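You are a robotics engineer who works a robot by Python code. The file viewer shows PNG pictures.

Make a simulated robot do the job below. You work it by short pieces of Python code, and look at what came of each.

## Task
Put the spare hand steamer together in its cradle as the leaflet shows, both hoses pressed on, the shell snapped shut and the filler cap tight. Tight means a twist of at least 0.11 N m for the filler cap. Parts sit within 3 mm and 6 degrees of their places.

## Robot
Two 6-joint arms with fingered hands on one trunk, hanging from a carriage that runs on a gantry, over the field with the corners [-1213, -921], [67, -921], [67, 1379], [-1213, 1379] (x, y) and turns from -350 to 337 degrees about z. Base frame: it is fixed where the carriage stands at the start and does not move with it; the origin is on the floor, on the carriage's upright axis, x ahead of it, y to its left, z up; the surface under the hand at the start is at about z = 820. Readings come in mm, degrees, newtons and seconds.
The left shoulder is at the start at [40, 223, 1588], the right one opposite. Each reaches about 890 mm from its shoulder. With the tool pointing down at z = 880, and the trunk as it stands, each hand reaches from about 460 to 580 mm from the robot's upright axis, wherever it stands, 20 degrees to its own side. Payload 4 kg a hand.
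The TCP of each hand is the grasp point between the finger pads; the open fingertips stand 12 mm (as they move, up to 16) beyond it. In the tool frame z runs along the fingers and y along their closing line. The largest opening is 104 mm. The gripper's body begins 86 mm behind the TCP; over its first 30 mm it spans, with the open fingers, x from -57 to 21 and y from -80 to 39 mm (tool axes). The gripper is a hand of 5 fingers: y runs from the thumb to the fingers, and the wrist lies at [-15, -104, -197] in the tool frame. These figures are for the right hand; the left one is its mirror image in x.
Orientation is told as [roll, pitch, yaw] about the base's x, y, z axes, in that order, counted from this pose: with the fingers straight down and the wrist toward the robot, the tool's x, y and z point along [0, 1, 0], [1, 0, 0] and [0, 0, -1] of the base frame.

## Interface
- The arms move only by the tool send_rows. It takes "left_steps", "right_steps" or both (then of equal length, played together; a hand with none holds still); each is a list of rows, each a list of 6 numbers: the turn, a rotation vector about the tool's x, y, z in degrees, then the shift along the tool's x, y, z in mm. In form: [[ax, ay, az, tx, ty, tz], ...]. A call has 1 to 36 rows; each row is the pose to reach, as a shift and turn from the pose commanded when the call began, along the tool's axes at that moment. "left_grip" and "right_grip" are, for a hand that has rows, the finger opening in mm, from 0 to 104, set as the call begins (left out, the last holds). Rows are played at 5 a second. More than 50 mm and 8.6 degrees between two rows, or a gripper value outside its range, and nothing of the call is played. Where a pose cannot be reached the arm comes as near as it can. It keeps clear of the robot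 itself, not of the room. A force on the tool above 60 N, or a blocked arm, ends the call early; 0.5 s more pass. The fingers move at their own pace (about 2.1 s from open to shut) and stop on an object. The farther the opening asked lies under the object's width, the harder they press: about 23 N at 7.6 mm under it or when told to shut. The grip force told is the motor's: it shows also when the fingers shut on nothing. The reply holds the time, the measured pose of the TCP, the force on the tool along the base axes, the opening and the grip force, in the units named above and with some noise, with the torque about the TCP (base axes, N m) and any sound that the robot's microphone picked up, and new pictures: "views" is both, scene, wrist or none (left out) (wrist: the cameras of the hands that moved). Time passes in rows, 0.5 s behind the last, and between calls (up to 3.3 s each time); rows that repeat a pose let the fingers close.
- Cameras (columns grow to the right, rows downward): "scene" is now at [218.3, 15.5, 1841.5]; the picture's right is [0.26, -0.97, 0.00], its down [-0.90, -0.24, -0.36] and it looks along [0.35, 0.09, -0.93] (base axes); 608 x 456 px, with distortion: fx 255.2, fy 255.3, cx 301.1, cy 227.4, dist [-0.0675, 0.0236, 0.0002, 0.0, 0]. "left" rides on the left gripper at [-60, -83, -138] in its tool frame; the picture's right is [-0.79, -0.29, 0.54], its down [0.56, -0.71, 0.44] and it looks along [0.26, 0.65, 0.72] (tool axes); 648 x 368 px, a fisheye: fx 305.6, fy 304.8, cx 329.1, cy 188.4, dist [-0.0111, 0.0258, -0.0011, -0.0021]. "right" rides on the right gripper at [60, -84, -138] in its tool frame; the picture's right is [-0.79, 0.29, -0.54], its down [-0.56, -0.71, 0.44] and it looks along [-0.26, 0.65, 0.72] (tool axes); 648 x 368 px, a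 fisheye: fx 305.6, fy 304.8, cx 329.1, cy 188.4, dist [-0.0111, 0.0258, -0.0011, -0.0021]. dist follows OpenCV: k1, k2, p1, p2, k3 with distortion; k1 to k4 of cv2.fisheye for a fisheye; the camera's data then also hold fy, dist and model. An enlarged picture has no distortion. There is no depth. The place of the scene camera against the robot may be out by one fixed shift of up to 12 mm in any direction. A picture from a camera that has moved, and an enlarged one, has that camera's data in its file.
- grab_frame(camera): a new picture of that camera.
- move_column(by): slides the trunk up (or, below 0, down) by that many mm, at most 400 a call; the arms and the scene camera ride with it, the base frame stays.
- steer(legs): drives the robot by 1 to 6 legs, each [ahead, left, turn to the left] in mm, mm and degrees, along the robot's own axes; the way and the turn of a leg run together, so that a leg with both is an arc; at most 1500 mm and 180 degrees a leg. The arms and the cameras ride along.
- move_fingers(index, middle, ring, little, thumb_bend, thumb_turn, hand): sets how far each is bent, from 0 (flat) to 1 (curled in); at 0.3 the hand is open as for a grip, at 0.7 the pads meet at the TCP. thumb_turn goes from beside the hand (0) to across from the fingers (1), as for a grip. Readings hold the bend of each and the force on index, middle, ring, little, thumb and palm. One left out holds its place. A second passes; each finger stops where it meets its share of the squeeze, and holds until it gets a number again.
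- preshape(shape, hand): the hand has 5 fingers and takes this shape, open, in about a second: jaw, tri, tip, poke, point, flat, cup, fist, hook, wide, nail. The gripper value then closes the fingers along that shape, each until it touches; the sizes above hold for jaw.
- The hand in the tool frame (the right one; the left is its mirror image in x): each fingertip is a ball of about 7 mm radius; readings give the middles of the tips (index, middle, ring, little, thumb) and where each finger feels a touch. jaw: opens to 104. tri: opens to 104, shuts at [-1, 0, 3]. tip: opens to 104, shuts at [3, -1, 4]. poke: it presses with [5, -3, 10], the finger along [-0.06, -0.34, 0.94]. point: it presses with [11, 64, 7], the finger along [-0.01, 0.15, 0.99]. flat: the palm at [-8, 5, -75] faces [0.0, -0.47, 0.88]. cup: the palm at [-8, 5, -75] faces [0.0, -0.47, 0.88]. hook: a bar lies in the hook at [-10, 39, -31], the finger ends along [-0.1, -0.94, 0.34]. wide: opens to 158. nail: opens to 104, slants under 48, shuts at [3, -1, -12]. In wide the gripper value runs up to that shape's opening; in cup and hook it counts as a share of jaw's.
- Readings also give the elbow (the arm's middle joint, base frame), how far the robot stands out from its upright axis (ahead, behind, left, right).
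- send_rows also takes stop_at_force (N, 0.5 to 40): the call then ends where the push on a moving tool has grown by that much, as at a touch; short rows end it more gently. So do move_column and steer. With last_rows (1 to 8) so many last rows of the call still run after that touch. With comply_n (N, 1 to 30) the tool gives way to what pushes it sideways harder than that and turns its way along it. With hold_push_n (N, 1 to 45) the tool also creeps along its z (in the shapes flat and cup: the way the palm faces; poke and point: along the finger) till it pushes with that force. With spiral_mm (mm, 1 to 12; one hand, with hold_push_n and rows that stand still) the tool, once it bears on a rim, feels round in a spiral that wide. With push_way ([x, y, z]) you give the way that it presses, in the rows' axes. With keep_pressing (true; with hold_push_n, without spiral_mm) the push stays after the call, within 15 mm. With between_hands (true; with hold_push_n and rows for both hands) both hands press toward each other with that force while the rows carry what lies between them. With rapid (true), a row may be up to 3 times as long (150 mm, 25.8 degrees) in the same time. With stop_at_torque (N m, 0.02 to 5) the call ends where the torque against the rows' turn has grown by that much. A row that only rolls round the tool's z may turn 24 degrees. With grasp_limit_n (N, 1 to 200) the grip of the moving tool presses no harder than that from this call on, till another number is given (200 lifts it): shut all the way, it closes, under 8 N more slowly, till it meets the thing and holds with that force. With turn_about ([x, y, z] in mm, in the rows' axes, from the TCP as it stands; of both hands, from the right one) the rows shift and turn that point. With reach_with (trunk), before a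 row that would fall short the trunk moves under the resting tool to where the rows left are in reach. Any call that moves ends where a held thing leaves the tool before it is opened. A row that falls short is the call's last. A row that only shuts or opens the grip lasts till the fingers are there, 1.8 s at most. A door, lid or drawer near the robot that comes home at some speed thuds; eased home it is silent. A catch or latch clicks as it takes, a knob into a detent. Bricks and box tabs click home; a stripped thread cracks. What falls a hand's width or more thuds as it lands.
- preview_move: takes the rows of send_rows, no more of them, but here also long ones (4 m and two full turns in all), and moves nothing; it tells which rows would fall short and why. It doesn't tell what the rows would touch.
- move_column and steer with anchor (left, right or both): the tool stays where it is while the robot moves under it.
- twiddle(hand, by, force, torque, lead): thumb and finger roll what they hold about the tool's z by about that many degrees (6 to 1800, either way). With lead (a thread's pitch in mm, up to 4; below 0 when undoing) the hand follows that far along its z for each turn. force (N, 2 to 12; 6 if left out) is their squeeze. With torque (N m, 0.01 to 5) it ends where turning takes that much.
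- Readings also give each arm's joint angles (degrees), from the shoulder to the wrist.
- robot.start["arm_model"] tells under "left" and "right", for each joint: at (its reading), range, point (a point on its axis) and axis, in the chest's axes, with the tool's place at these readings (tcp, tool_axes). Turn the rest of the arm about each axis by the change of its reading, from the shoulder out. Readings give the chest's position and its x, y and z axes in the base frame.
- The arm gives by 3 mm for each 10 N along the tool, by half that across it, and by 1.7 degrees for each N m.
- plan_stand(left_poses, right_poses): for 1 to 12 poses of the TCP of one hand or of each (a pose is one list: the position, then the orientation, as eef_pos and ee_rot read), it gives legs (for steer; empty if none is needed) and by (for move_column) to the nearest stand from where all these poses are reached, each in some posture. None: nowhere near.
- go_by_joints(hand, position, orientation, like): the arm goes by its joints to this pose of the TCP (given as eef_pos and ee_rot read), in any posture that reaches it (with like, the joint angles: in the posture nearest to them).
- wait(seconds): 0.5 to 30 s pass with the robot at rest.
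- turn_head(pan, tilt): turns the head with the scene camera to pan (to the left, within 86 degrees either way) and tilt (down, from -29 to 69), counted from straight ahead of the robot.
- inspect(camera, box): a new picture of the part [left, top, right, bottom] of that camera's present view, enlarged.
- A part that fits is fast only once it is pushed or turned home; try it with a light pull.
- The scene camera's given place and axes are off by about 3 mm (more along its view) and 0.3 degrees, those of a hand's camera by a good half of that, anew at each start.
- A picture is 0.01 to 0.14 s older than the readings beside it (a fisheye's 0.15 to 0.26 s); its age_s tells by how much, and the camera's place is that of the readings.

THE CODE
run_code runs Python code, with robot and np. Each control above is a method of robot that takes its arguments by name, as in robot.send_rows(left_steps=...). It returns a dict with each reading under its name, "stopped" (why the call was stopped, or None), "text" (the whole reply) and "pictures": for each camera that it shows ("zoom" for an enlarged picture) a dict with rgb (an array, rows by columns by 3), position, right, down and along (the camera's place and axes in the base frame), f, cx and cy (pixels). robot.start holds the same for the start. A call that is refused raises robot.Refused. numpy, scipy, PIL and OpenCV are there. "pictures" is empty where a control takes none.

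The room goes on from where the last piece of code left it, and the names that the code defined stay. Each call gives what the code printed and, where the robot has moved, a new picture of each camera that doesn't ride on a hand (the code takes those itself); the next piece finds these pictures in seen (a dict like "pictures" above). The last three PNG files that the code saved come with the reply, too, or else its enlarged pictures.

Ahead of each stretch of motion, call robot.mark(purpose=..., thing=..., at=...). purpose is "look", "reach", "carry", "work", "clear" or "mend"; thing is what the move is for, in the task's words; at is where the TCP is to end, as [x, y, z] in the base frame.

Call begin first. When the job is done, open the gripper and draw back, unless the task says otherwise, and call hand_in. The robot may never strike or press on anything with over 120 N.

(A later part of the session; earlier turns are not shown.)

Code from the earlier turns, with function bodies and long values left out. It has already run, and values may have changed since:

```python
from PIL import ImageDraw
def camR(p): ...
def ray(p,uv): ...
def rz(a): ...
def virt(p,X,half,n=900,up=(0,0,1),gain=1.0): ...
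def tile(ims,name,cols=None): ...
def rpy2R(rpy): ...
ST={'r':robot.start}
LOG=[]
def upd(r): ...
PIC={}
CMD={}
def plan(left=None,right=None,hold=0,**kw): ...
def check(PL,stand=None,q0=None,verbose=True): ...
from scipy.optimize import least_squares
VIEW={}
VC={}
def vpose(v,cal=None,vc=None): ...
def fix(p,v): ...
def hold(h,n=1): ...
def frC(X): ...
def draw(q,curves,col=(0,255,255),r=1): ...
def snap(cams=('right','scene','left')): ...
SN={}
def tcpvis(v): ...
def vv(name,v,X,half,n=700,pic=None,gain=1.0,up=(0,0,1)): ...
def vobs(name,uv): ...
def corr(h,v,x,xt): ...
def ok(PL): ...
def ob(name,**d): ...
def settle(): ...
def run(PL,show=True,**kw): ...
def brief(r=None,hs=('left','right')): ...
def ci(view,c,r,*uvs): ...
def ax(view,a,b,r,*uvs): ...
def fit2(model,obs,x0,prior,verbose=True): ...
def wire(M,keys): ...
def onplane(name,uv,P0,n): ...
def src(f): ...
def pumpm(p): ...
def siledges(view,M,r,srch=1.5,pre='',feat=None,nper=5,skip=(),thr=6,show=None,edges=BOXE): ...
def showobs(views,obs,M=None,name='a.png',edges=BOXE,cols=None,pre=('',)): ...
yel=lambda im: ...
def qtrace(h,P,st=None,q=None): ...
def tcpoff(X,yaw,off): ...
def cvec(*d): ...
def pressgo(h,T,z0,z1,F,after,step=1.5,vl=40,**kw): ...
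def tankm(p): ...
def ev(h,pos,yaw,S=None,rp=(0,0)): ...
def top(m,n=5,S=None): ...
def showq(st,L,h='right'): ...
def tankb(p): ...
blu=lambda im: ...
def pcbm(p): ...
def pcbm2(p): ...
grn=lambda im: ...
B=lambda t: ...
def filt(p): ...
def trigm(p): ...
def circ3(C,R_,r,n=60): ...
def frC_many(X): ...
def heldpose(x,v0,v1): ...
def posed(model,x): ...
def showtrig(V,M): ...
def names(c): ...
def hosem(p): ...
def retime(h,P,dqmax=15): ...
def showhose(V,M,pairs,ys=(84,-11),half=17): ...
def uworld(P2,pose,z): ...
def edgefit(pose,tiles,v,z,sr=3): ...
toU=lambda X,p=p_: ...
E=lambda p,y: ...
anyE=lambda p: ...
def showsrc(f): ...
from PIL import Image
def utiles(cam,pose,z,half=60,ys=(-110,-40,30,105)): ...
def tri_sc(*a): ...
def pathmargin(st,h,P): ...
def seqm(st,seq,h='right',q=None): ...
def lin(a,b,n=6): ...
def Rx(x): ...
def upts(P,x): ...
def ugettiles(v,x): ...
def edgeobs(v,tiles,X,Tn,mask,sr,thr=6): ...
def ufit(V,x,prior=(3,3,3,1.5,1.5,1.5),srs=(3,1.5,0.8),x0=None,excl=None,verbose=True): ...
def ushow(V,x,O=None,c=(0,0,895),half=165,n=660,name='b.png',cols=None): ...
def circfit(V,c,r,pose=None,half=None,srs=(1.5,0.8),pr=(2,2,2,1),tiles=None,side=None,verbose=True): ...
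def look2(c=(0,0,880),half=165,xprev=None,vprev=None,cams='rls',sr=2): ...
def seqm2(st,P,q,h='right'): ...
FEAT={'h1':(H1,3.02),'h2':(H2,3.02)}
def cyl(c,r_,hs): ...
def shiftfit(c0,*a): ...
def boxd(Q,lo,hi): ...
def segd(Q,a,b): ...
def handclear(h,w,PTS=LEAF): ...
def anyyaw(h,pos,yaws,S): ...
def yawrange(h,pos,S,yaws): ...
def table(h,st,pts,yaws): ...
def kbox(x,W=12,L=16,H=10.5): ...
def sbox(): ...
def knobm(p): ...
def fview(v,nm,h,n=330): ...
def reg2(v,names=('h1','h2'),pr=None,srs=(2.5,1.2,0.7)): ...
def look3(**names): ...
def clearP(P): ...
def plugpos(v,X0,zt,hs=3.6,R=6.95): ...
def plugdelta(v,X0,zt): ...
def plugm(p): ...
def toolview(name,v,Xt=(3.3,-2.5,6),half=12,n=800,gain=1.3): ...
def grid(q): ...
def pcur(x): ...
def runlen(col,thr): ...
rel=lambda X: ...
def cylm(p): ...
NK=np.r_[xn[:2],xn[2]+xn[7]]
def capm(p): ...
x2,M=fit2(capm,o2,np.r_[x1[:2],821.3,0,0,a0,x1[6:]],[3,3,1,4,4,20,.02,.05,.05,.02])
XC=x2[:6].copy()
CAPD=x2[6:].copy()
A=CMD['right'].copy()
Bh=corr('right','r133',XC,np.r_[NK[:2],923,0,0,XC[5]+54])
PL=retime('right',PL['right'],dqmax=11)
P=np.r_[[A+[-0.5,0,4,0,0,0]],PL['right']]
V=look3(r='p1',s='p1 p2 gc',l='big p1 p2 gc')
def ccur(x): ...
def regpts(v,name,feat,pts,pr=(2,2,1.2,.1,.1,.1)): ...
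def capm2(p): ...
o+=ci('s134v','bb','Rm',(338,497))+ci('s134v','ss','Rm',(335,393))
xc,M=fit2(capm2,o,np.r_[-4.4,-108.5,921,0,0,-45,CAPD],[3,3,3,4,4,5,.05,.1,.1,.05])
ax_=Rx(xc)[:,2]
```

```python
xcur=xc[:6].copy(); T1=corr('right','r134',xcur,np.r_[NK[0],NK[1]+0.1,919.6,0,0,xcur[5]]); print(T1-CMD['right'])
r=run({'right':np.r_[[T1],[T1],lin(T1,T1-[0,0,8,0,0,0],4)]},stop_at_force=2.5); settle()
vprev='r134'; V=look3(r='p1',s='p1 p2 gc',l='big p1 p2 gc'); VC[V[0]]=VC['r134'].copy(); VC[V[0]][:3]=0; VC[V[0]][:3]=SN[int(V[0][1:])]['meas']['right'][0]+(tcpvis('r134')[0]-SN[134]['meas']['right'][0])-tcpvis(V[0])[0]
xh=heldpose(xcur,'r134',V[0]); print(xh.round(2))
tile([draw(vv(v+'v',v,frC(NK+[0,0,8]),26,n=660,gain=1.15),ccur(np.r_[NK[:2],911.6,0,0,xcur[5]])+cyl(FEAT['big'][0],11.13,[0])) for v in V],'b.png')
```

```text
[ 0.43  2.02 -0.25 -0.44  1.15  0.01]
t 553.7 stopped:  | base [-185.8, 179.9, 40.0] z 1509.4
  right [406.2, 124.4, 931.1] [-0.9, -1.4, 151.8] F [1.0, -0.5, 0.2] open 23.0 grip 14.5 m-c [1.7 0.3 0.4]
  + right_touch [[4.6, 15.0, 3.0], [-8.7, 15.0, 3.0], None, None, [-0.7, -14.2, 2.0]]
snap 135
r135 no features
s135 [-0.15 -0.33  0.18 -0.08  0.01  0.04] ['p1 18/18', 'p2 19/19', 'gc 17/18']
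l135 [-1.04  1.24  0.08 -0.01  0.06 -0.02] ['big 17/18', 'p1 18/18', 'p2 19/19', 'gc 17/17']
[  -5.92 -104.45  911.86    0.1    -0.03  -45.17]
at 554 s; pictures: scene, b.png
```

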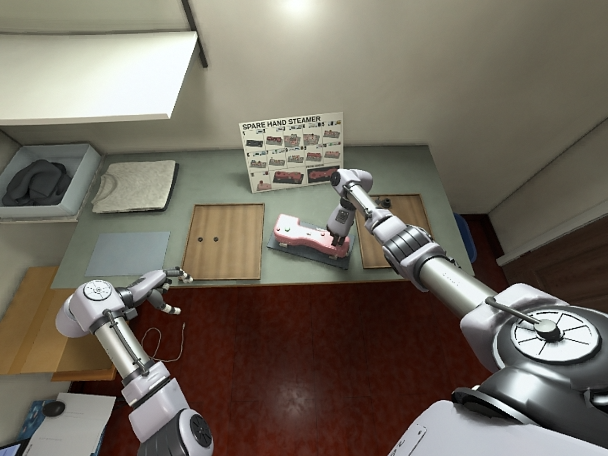

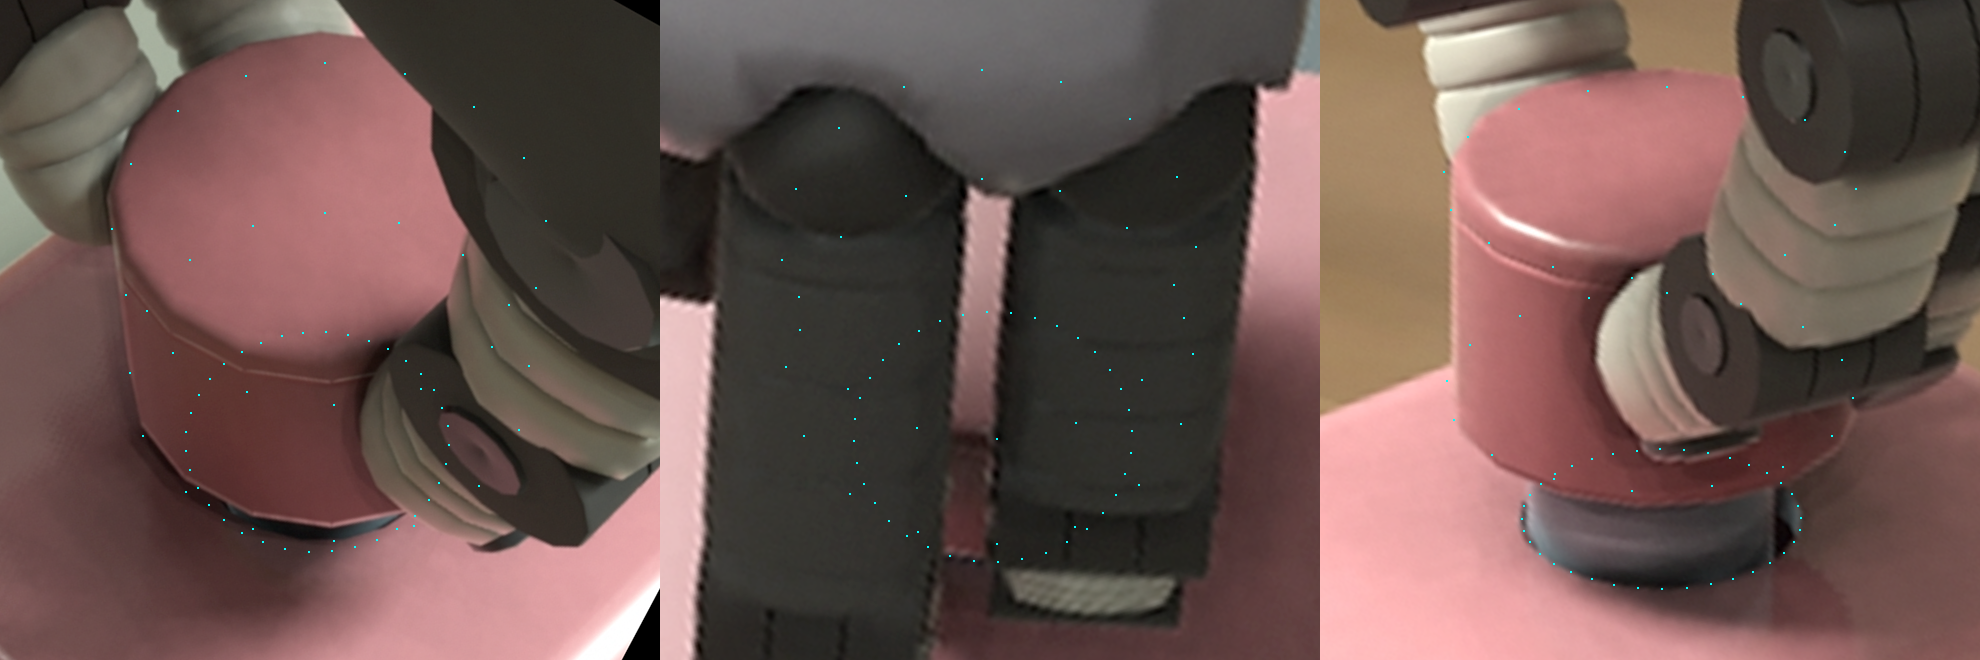

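```python
regpts('r135','r135v','big',[(232,512),(270,531),(322,541),(370,535),(405,520)],pr=(1.5,1.5,0.8,.1,.1,.1))
tile([draw(vv(v+'w',v,frC(NK+[0,0,8]),23,n=950,gain=1.3,pic=PIC[v+'v']),cyl(FEAT['big'][0],11.13,[0])) for v in('r135','l135')],'b.png')
```

```text
r135 [-2.45 -1.77 -0.15 -0.02  0.03  0.02] [ 0.12 -0.1  -0.09 -0.01  0.09]
at 554 s; pictures: b.png
```

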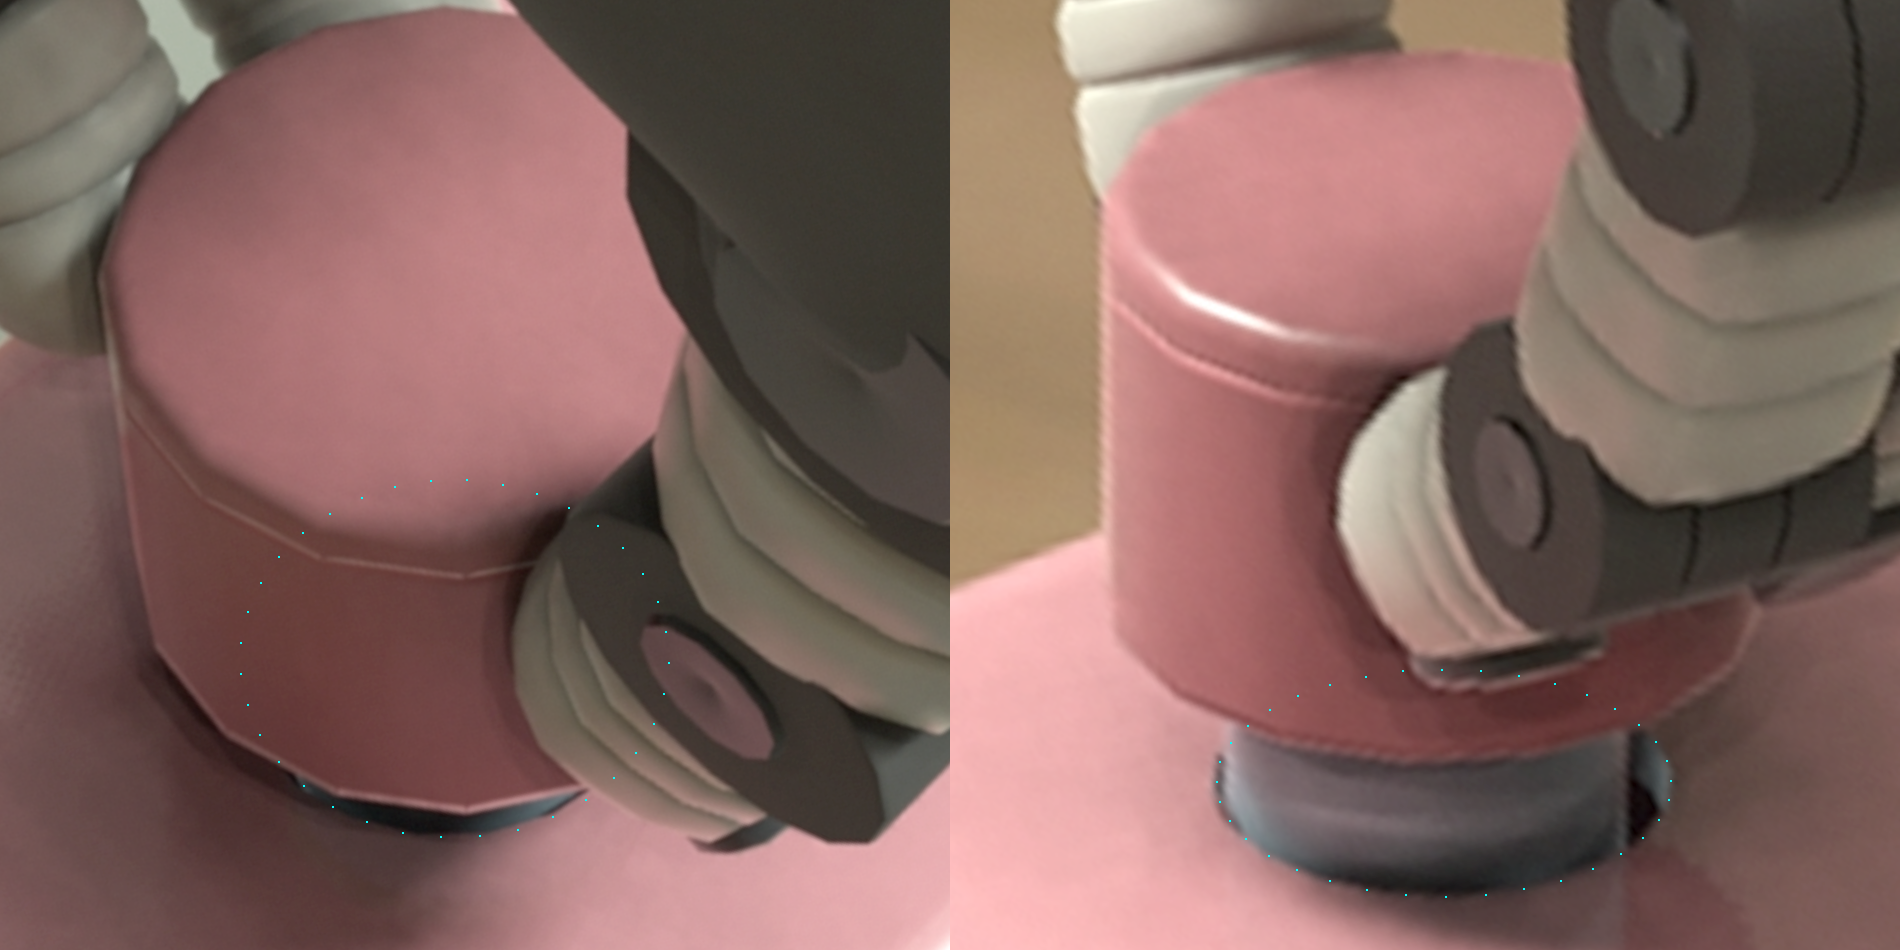

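```python
o=ob('r135w',**{'s-2':(205,497),'s-1':(324,557),'s0':(467,577),'b-3':(156,648),'b-2':(227,738),'b-1':(337,795),'b0':(468,813),'t-7':(322,30),'t-8':(448,7)})
o+=ax('l135w','bb','ss','Rm',(152,300),(160,590),(812,610))+ci('l135w','bb','Rm',(222,694),(340,743),(470,762),(590,753),(700,723),(780,672))+ci('l135w','ss','Rm',(225,350),(330,396),(410,408))
o+=ci('s135v','bb','Rm',(310,559))
xc,M=fit2(capm2,o,np.r_[xh[:6],CAPD],[3,3,3,4,4,5,.05,.1,.1,.05]); print(NK); print('axis',Rx(xc)[:,2].round(3))
```

```text
pose [  -5.81 -105.36  911.01    0.3    -1.02  -45.06   16.15   18.77   20.75   15.73] 
  sd [0.12 0.12 0.09 0.34 0.39 0.31 0.04 0.08 0.09 0.05] 
  res [0.04 0.09 0.05 0.19 0.28 0.2  0.18 0.25 0.33 0.21 0.05 0.18 0.11 0.05 0.1  0.04 0.06 0.03 0.11 0.01 0.16 0.1 ]
[  -4.78 -105.41  909.04]
axis [-0.02  0.01  1.  ]
at 554 s; pictures: none, as the robot has not moved
```

```python
xcur=xc[:6].copy(); xcur[3:5]*=0.6
T1=corr('right','r135',xcur,np.r_[NK[0]+0.1,NK[1],910.8,0,0,xcur[5]]); print(T1-CMD['right'])
r=run({'right':np.r_[[T1],lin(T1,T1-[0,0,13,0,0,0],11)]},stop_at_force=3); settle(); brief(hs=['right']); print(ST['r']['right_torque'])
V=look3(s='p1 p2 gc',l='p1 p2 gc')
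v='r'+V[0][1:]; VC[v]=VC['r135'].copy(); VC[v][:3]=0; VC[v][:3]=SN[int(v[1:])]['meas']['right'][0]+(tcpvis('r135')[0]-SN[135]['meas']['right'][0])-tcpvis(v)[0]
print(heldpose(xc[:6],'r135',v).round(2))
tile([draw(vv(w+'v',w,frC(NK+[0,0,3]),26,n=660,gain=1.2),ccur(np.r_[NK[:2],900.5,0,0,xcur[5]])[:1]) for w in [v]+V],'b.png')
```

```text
[ 1.2  -0.57 -0.23 -0.22 -0.6   0.  ]
t 555.6 stopped: stopped in row 4 (right hand): the force on the tool changed by as much as was asked; the commanded pose now l | base [-185.8, 179.9, 40.0] z 1509.4
  right [406.4, 122.5, 927.6] [-0.9, -1.4, 151.8] F [-0.6, 0.0, 0.8] open 23.0 grip 14.7 m-c [0. 0. 0.]
  + right_touch [[5.0, 15.7, 3.8], [-8.9, 15.4, 2.9], None, None, [-1.1, -14.3, 1.9]]
t 556.1 stopped:  | base [-185.8, 179.9, 40.0] z 1509.4
  right [406.3, 123.0, 927.8] [-0.9, -1.4, 151.8] F [-0.6, -0.4, 0.7] open 23.0 grip 15.2 m-c [-0.1  0.5  0.2]
  + right_mean force [-0.17, 0.02, 0.71]
  + right_touch [[5.1, 15.2, 2.8], [-8.2, 14.8, 3.7], None, None, [-1.1, -13.5, 2.5]]
[0.05, 0.0, 0.01]
snap 136
s136 [-0.3  -0.35  0.48 -0.08  0.01  0.05] ['p1 18/18', 'p2 19/19', 'gc 16/17']
l136 [-0.92  1.11 -0.03 -0.02  0.06  0.01] ['p1 16/16', 'p2 17/17', 'gc 17/17']
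[  -5.25 -106.51  907.71    0.23   -0.89  -45.07]
at 556 s; pictures: scene, b.png
```

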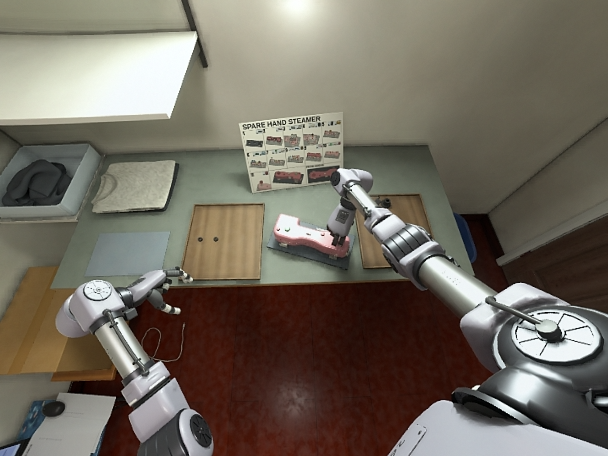

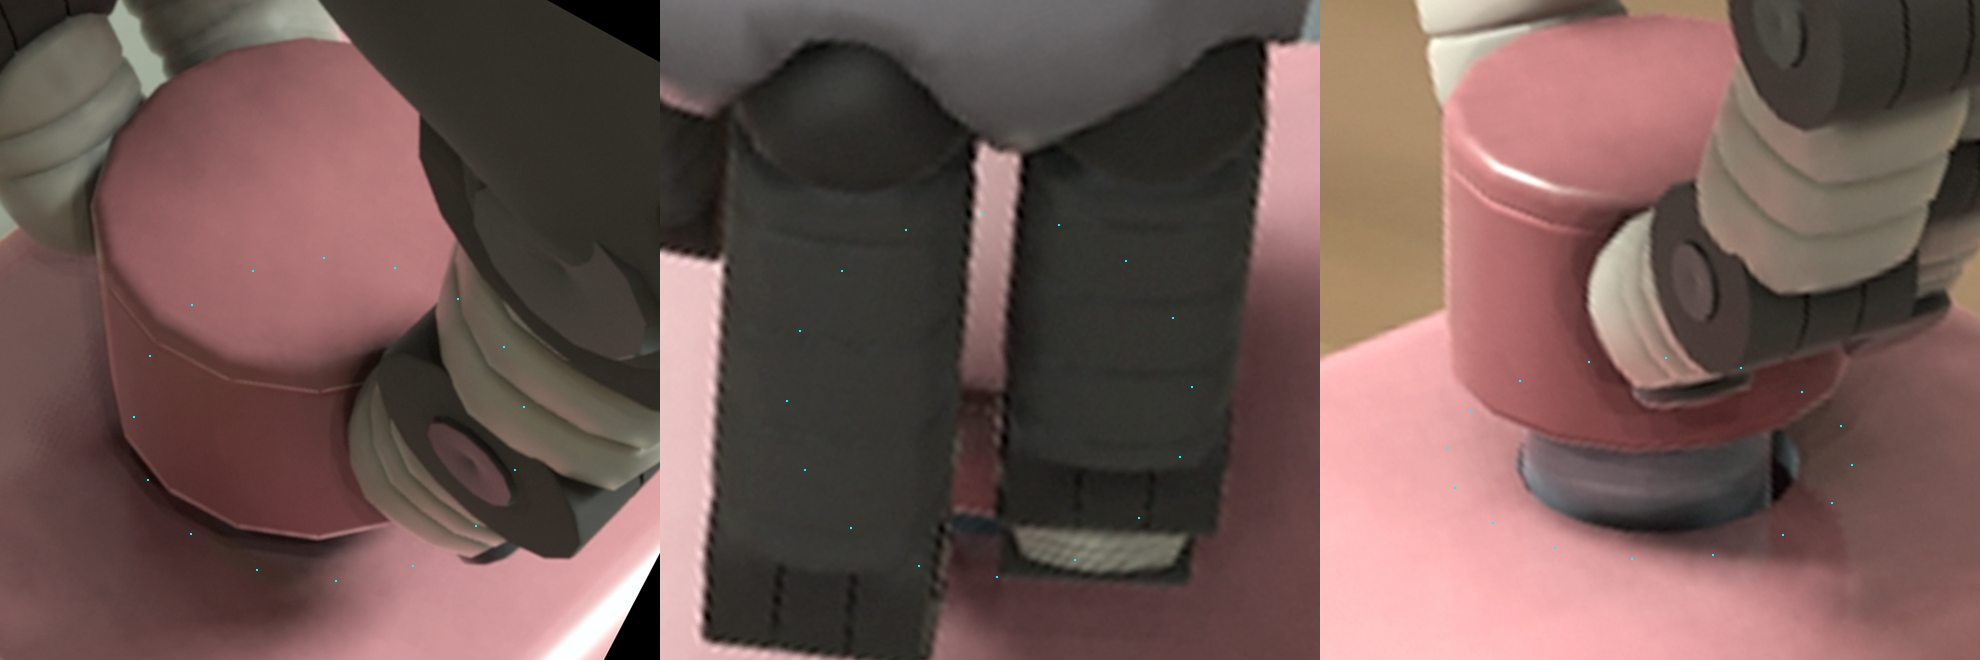

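```python
print(LOG[-2]['text'][:900])
print('135',SN[135]['r']['right_eef_pos'],SN[135]['r']['right_joint angles']); print('136',SN[136]['r']['right_eef_pos'],SN[136]['r']['right_joint angles'])
print(tcpvis('r135')[0],VIEW['r135'][1],VIEW['r136'][1])
X=frC(NK+[0,0,6])
ims=[Image.fromarray(virt(fix(PIC[v+'v'],v),X,22,n=640,gain=1.2)['rgb']) for v in('l134','l135','l136','s134','s135','s136')]
for im in ims:
    d=ImageDraw.Draw(im,'RGBA')
    for g in range(0,640,40): d.line([(0,g),(640,g)],fill=(255,255,0,60))
tile(ims,'b.png',cols=3)
```

```text
time_s: 555.6
left_eef_pos: [182.7, 599.6, 1071.8]
left_ee_rot: [-28.0, 3.8, -7.9]
left_contact_force: [0.5, 0.0, -0.9]
left_torque: [0.0, 0.0, 0.0]
left_opening: 71.8
left_grasp_force: 0.1
left_shape: tri
left_bend: [0.42, 0.42, 0.95, 0.96, 0.43, 0.99]
left_finger forces: [0.0, 0.0, 0.0, 0.1, 0.1, 0.1]
left_fingertips: [[-8.3, 43.0, 4.0], [9.6, 43.0, 3.9], [26.3, -7.1, -56.2], [42.1, -9.1, -61.7], [-0.3, -44.4, 3.6]]
left_joint angles: [32.9, -5.4, 0.0, 71.3, 36.7, -94.2, -28.9]
left_elbow: [-117.9, 486.3, 1241.7]
right_eef_pos: [406.4, 122.5, 927.6]
right_ee_rot: [-0.9, -1.4, 151.8]
right_contact_force: [-0.6, 0.0, 0.8]
right_torque: [0.02, 0.03, 0.03]
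right_opening: 23.0
right_grasp_force: 14.7
right_shape: tri
right_bend: [0.62, 0.61, 1.0, 1.0, 0.61, 1.0]
right_finger forces: [6.9, 7.2, 0.0, 0.0, 13.3, 0.0]
right_fingertips: [[7.9, 17.7, 3.8], [-10.0, 19.2, 4.5], [-26.5, -5.6, -66.3]
135 [406.1, 124.3, 931.1] [28.7, 25.0, 0.0, 45.2, 52.3, -101.8, -130.1]
136 [406.3, 123.0, 927.8] [29.5, 25.0, 0.0, 43.6, 51.8, -101.4, -131.0]
[402.66 122.84 930.66] [ 452.5   28.8 1066. ] [ 454.4   26.8 1064.8]
at 556 s; pictures: b.png
```

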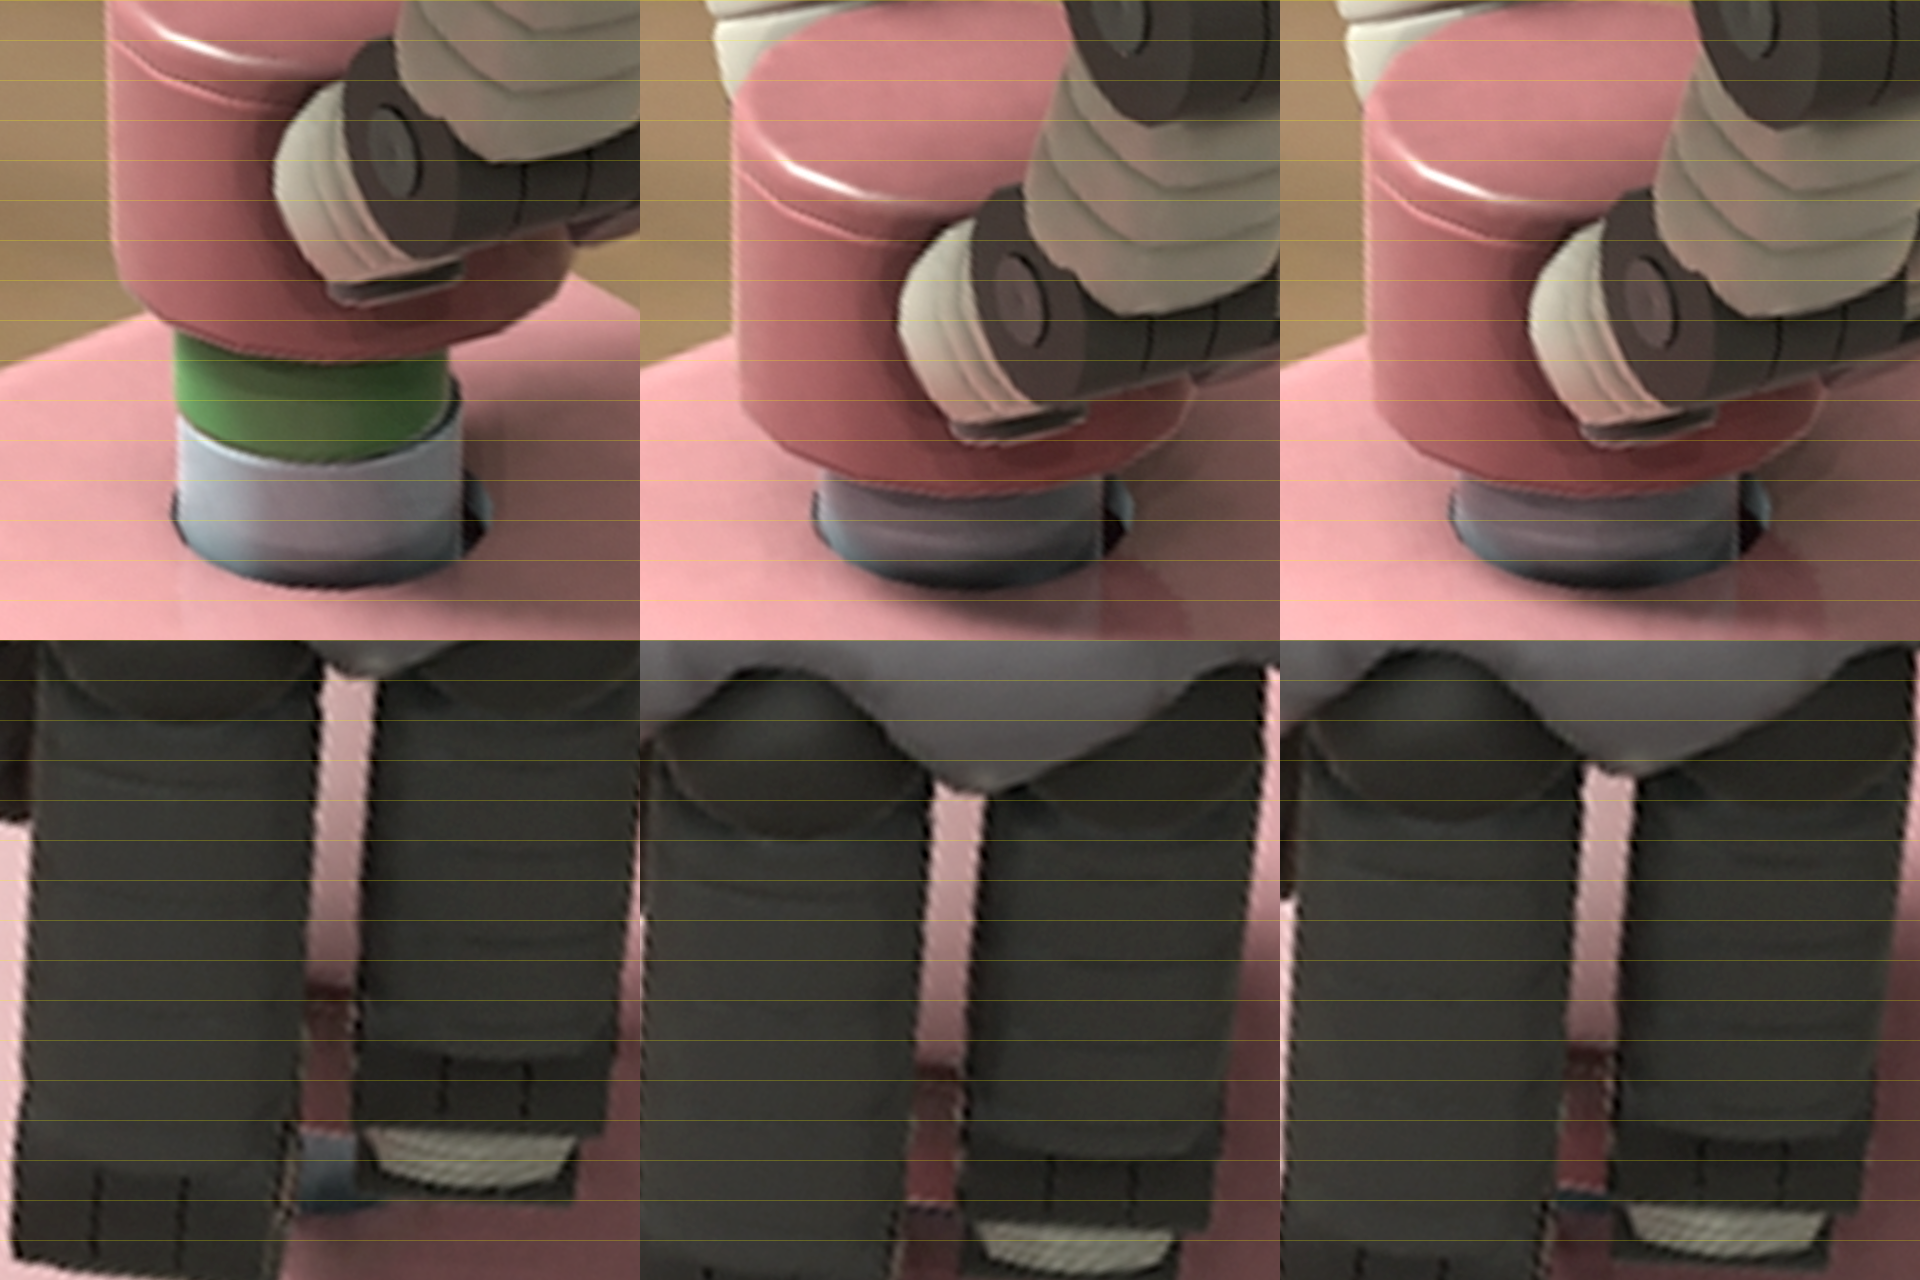

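```python
T=CMD['right'].copy(); T2=T.copy(); T2[:3]+=cvec(-0.6,0.4,0)
robot.mark(purpose='work',thing='filler cap',at=[float(T[0]),float(T[1]),919.0])
r=run({'right':np.r_[[T],lin(T,T2,3),[T2],[T2],[T2]]},hold_push_n=4); print(r['text'].split('head pan')[-1]); print(r['right_torque'])
def capl(ref=('l136',)):
    k=snap(); ims=[]
    for c in 'ls':
        v=c+str(k); pv=[w for w in VC if w[0]==c and w!=v and np.abs(VC[w]).max()>0]; VC[v]=VC[pv[-1]].copy(); reg2(v,['p1','p2','gc'],srs=(1.2,0.7))
        q=vv(v+'v',v,frC(NK+[0,0,6]),22,n=640,gain=1.2); im=Image.fromarray(q['rgb']); d=ImageDraw.Draw(im,'RGBA')
        for g in range(0,640,40): d.line([(0,g),(640,g)],fill=(255,255,0,60))
        ims.append(im)
    v='r%d'%k; ims.append(vv(v+'v',v,frC(NK+[0,0,3]),28,n=640,gain=1.2)); tile(ims,'b.png'); print('cam',VIEW[v][1]); return k
k=capl()
```

```text
t 557.7 stopped:  | base [-185.8, 179.9, 40.0] z 1509.4
  right [407.4, 123.0, 926.1] [-1.1, -1.7, 151.8] F [0.1, -0.9, 3.0] open 23.1 grip 14.9 m-c [0. 0. 0.]
  + right_mean force [-0.94, -0.52, 3.94]
  + right_touch [[5.0, 14.0, 2.6], [-9.7, 14.6, 3.0], None, None, [-0.9, -13.9, 2.6]]
, tilt: [-42.0, 62.1]
[0.02, 0.03, 0.0]
snap 137
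l137 [-1.24  1.35  0.18  0.03  0.06 -0.07] ['p1 18/18', 'p2 18/18', 'gc 17/17']
s137 [-0.5  -0.34  0.73 -0.02  0.02 -0.06] ['p1 17/18', 'p2 19/19', 'gc 16/17']
cam [ 453.4   27.6 1062.3]
at 558 s; pictures: scene, b.png
```

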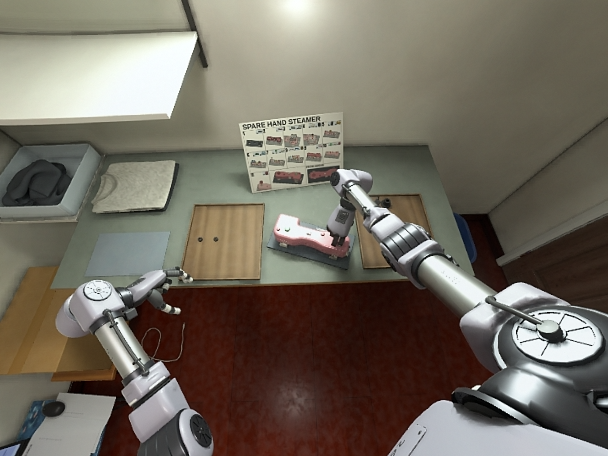

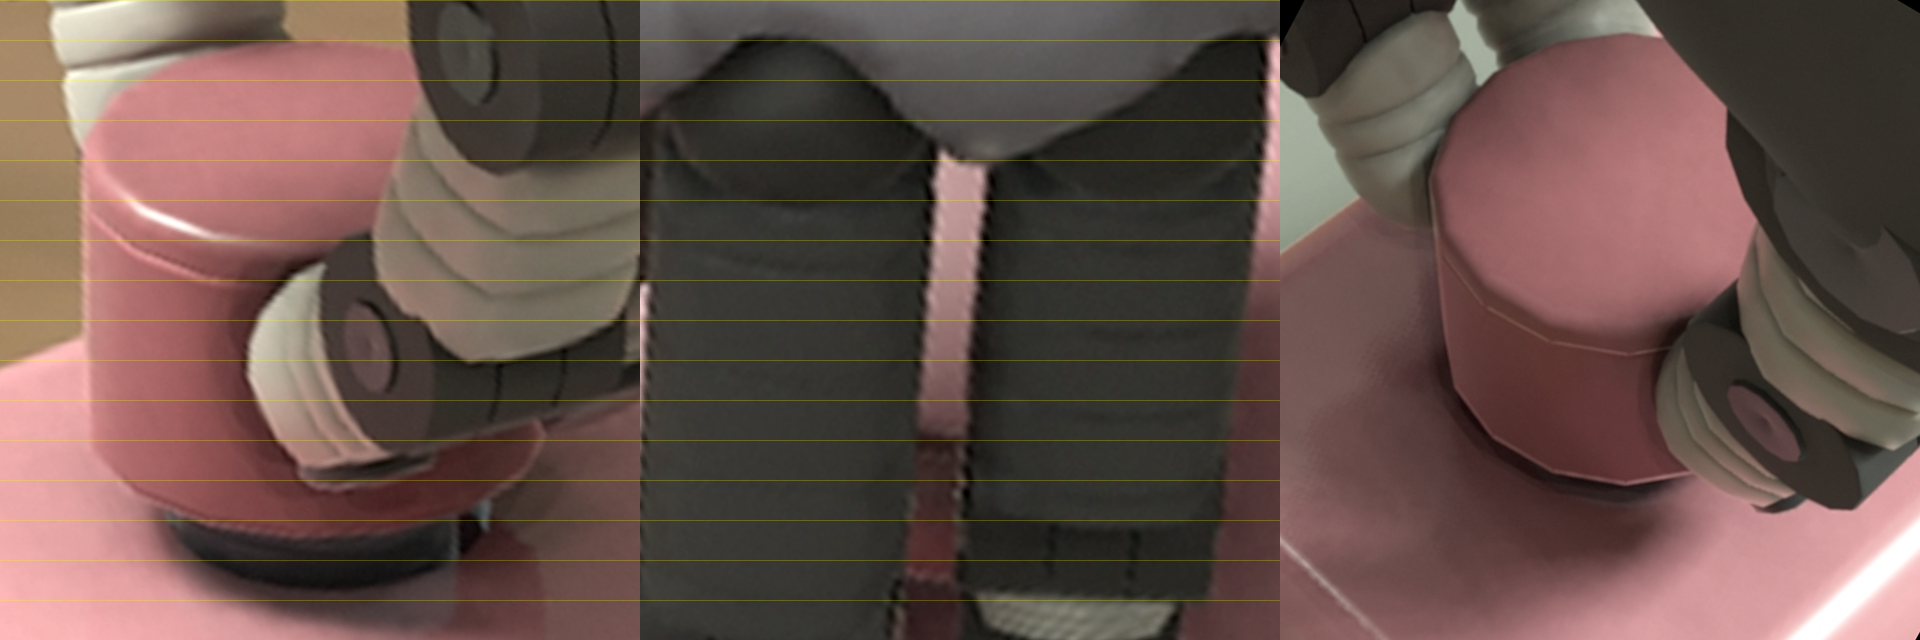

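```python
AXT=np.array([-1.6,-0.2,8.0])
def turnrows(total,step=7.5,ease=True,shift=(0,0,0)):
    T=CMD['right'].copy(); c=T[:3]+rpy2R(T[3:])@AXT; n=int(np.ceil(abs(total)/step))+(1 if ease else 0); w=np.ones(n)
    if ease and n>2: w[0]=w[-1]=0.5
    f=np.cumsum(w)/w.sum(); P=[]
    for u in f:
        rp=T[3:]+[0,0,total*u]; P.append(np.r_[c+np.array(shift)*u-rpy2R(rp)@AXT,rp])
    return np.array(P)
print(np.round(rpy2R([-1,-2,100])-rz(-50)@rpy2R([-1,-2,150]),6).max())
check({'right':turnrows(-255)})
P=turnrows(-75)
r=run({'right':P},hold_push_n=3,stop_at_torque=0.09); print(r['right_torque'],r['stopped'])
r=upd(robot.wait(seconds=0.5)); print(r['right_mean force'],r['right_torque'])
k=capl()
```

```text
0.0
right rows 35 margins [55. 22. 25. 92. 12. 33.] err 0.0 maxdq 11 qend [  26.    7.   47.  -18. -103.  139.] elbow [ 149.  115. 1215.] wrist [ 424.  234. 1120.]
t 560.3 stopped:  | base [-185.9, 179.9, 40.0] z 1509.4
  right [405.5, 127.0, 925.9] [-1.2, -1.7, 76.9] F [-1.2, -0.1, 2.5] open 23.2 grip 15.0 m-c [0. 0. 0.]
  + right_touch [[5.0, 13.1, 3.5], [-8.4, 13.9, 2.6], None, None, [-1.0, -14.2, 2.2]]
[0.05, 0.01, 0.0] None
[-2.25, -0.11, 3.1] [0.01, 0.04, 0.05]
snap 138
l138 [-1.26  1.57  0.74  0.07  0.02 -0.14] ['p1 15/15', 'p2 17/17', 'gc 17/17']
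s138 [-0.56 -0.42  0.67  0.03  0.02 -0.18] ['p1 18/18', 'p2 19/19', 'gc 17/18']
cam [ 323.8   56.9 1061. ]
at 561 s; pictures: scene, b.png
```

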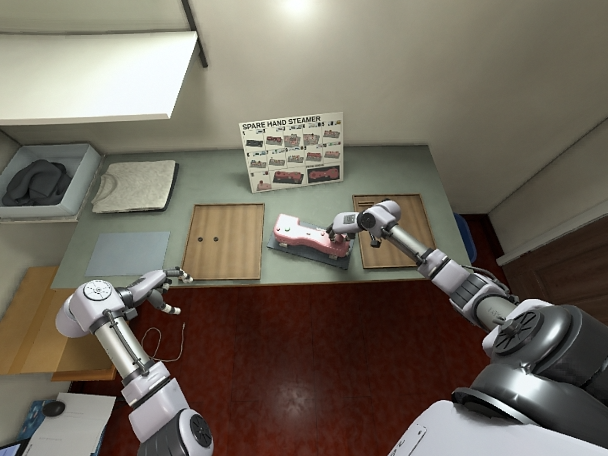

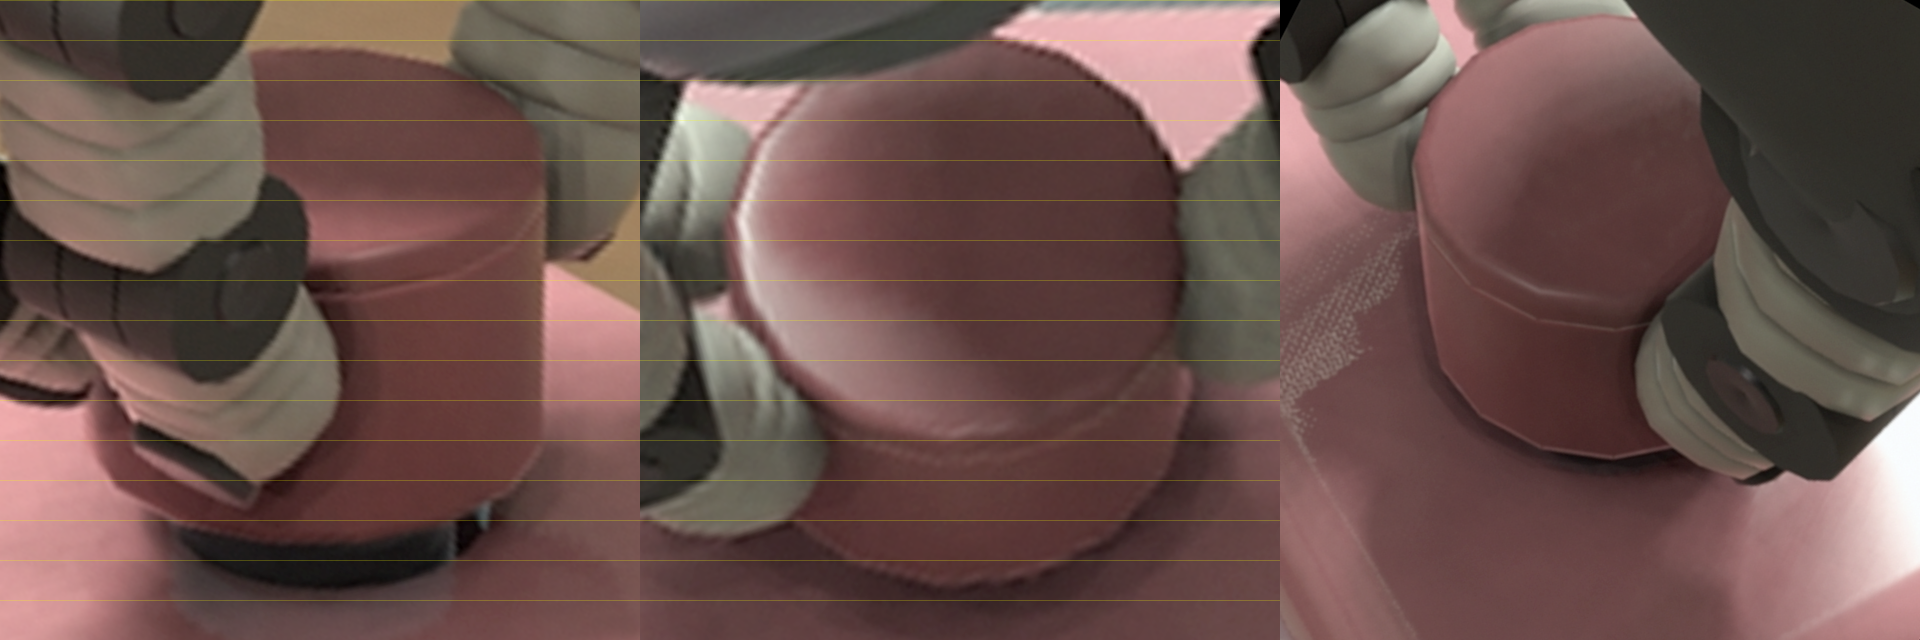

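```python
P=turnrows(-180,shift=(-0.3,0,0)); check({'right':P})
r=run({'right':P},hold_push_n=3,stop_at_torque=0.09); print(r['right_torque'],r['stopped'])
r=upd(robot.wait(seconds=0.5)); print(r['right_mean force'],r['right_torque'])
k=capl()
```

```text
right rows 25 margins [ 55.  22.  27. 105.  12.  33.] err 0.0 maxdq 11 qend [  26.    7.   47.  -18. -103.  139.] elbow [ 148.  116. 1215.] wrist [ 423.  236. 1120.]
t 566.3 stopped:  | base [-185.8, 179.9, 40.0] z 1509.4
  right [409.4, 124.7, 923.9] [-1.3, -1.8, -103.0] F [1.3, -0.3, 2.4] open 23.3 grip 15.1 m-c [0. 0. 0.]
  + right_touch [[3.7, 13.8, 2.5], [-9.4, 14.2, 3.1], None, None, [-2.1, -15.0, 2.6]]
[0.06, -0.01, 0.0] None
[0.72, 0.34, 1.98] [0.0, -0.02, 0.04]
snap 139
l139 [-1.22  1.77  0.82  0.08  0.02 -0.13] ['p1 10/11', 'p2 17/17', 'gc 17/17']
s139 [-0.56 -0.36  0.73  0.05  0.01 -0.2 ] ['p1 6/11', 'p2 19/19', 'gc 15/16']
cam [ 490.6  196.8 1060.6]
at 567 s; pictures: scene, b.png
```

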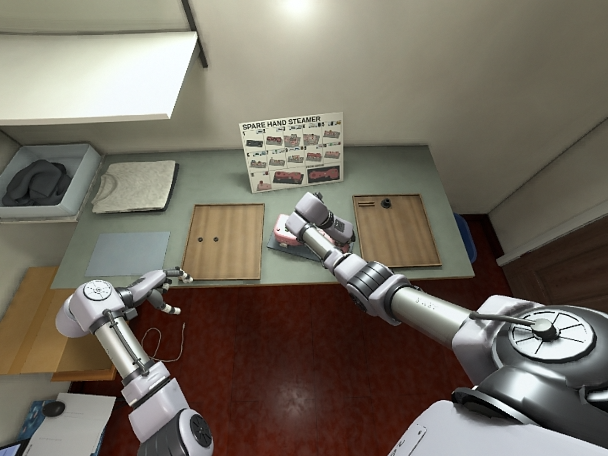

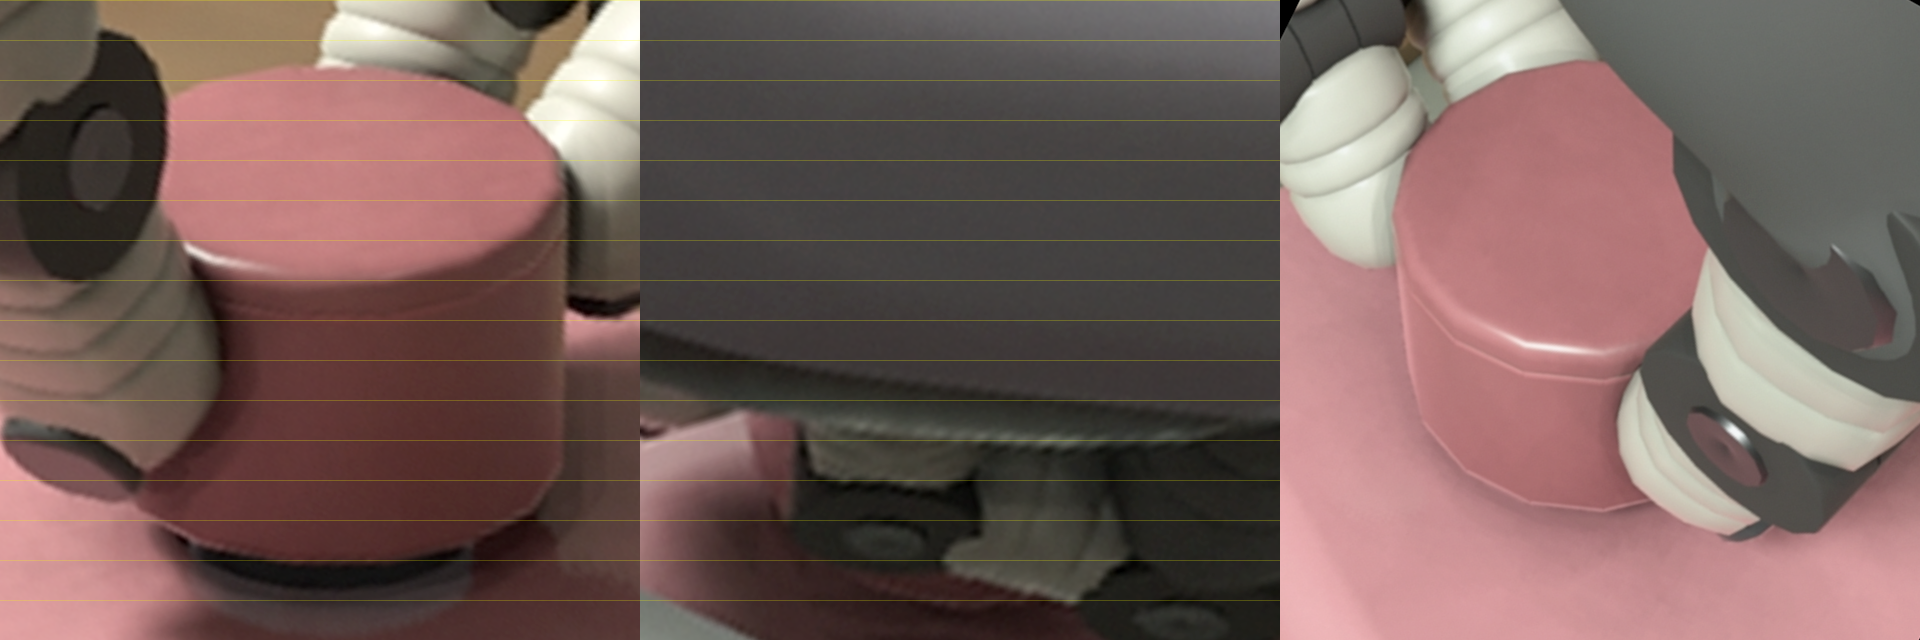

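```python
def swingback(yaw_to,pos,step=13):
    T=CMD['right'].copy(); T1=np.r_[pos,0,0,T[5]]
    T1[:2]=0.5*(T[:2]+pos[:2]) if np.linalg.norm(T[:2]-pos[:2])>2.5 else pos[:2]
    run(hold('right',1),right_grip=46,show=False)
    n=int(np.ceil((yaw_to-T[5])/step))+1; w=np.ones(n); w[0]=w[-1]=0.5; f=np.cumsum(w)/w.sum()
    P=np.array([T1+[0,0,0,0,0,(yaw_to-T[5])*u] for u in f]); P[0,5]=T[5]+5
    return np.r_[P[:1],[P[0]+[0,0,0,0,0,8]],P[1:]] if P[1,5]-P[0,5]>step+1 else P
W0=np.array([407.2,123.2,924.0])
P=swingback(150,W0); check({'right':P}); print(np.diff(P[:,5]).round(0))
try:
    r=run({'right':P})
except robot.Refused as e:
    print('refused',e)
settle(); brief(hs=['right']); k=capl()
```

```text
right rows 21 margins [56. 23. 24. 94. 14. 37.] err 0.0 maxdq 18 qend [  29.   25.   44.   51. -100. -129.] elbow [ 216.   38. 1251.] wrist [ 506.   85. 1121.]
[14. 13. 13. 13. 13. 13. 13. 13. 13. 13. 13. 13. 13. 13. 13. 13. 13. 13. 13.  6.]
t 573.1 stopped:  | base [-185.9, 179.9, 40.0] z 1509.4
  right [408.2, 124.4, 923.3] [-0.5, -0.1, 149.9] F [-0.2, 0.0, -0.3] open 46.8 grip 0.1 m-c [-0.1  0.5 -0.7]
t 573.6 stopped:  | base [-185.8, 179.9, 40.0] z 1509.4
  right [408.3, 124.3, 923.4] [-0.2, -0.1, 149.8] F [0.3, -0.5, 0.3] open 46.8 grip 0.1 m-c [ 0.   0.3 -0.6]
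  + right_mean force [0.28, -0.17, -0.23]
snap 140
l140 [-1.24  1.77  0.89  0.1   0.01 -0.15] ['p1 15/15', 'p2 17/17', 'gc 17/17']
s140 [-0.46 -0.36  0.46  0.04  0.02 -0.17] ['p1 18/18', 'p2 19/19', 'gc 18/18']
cam [ 449.3   30.1 1061.8]
at 574 s; pictures: scene, b.png
```

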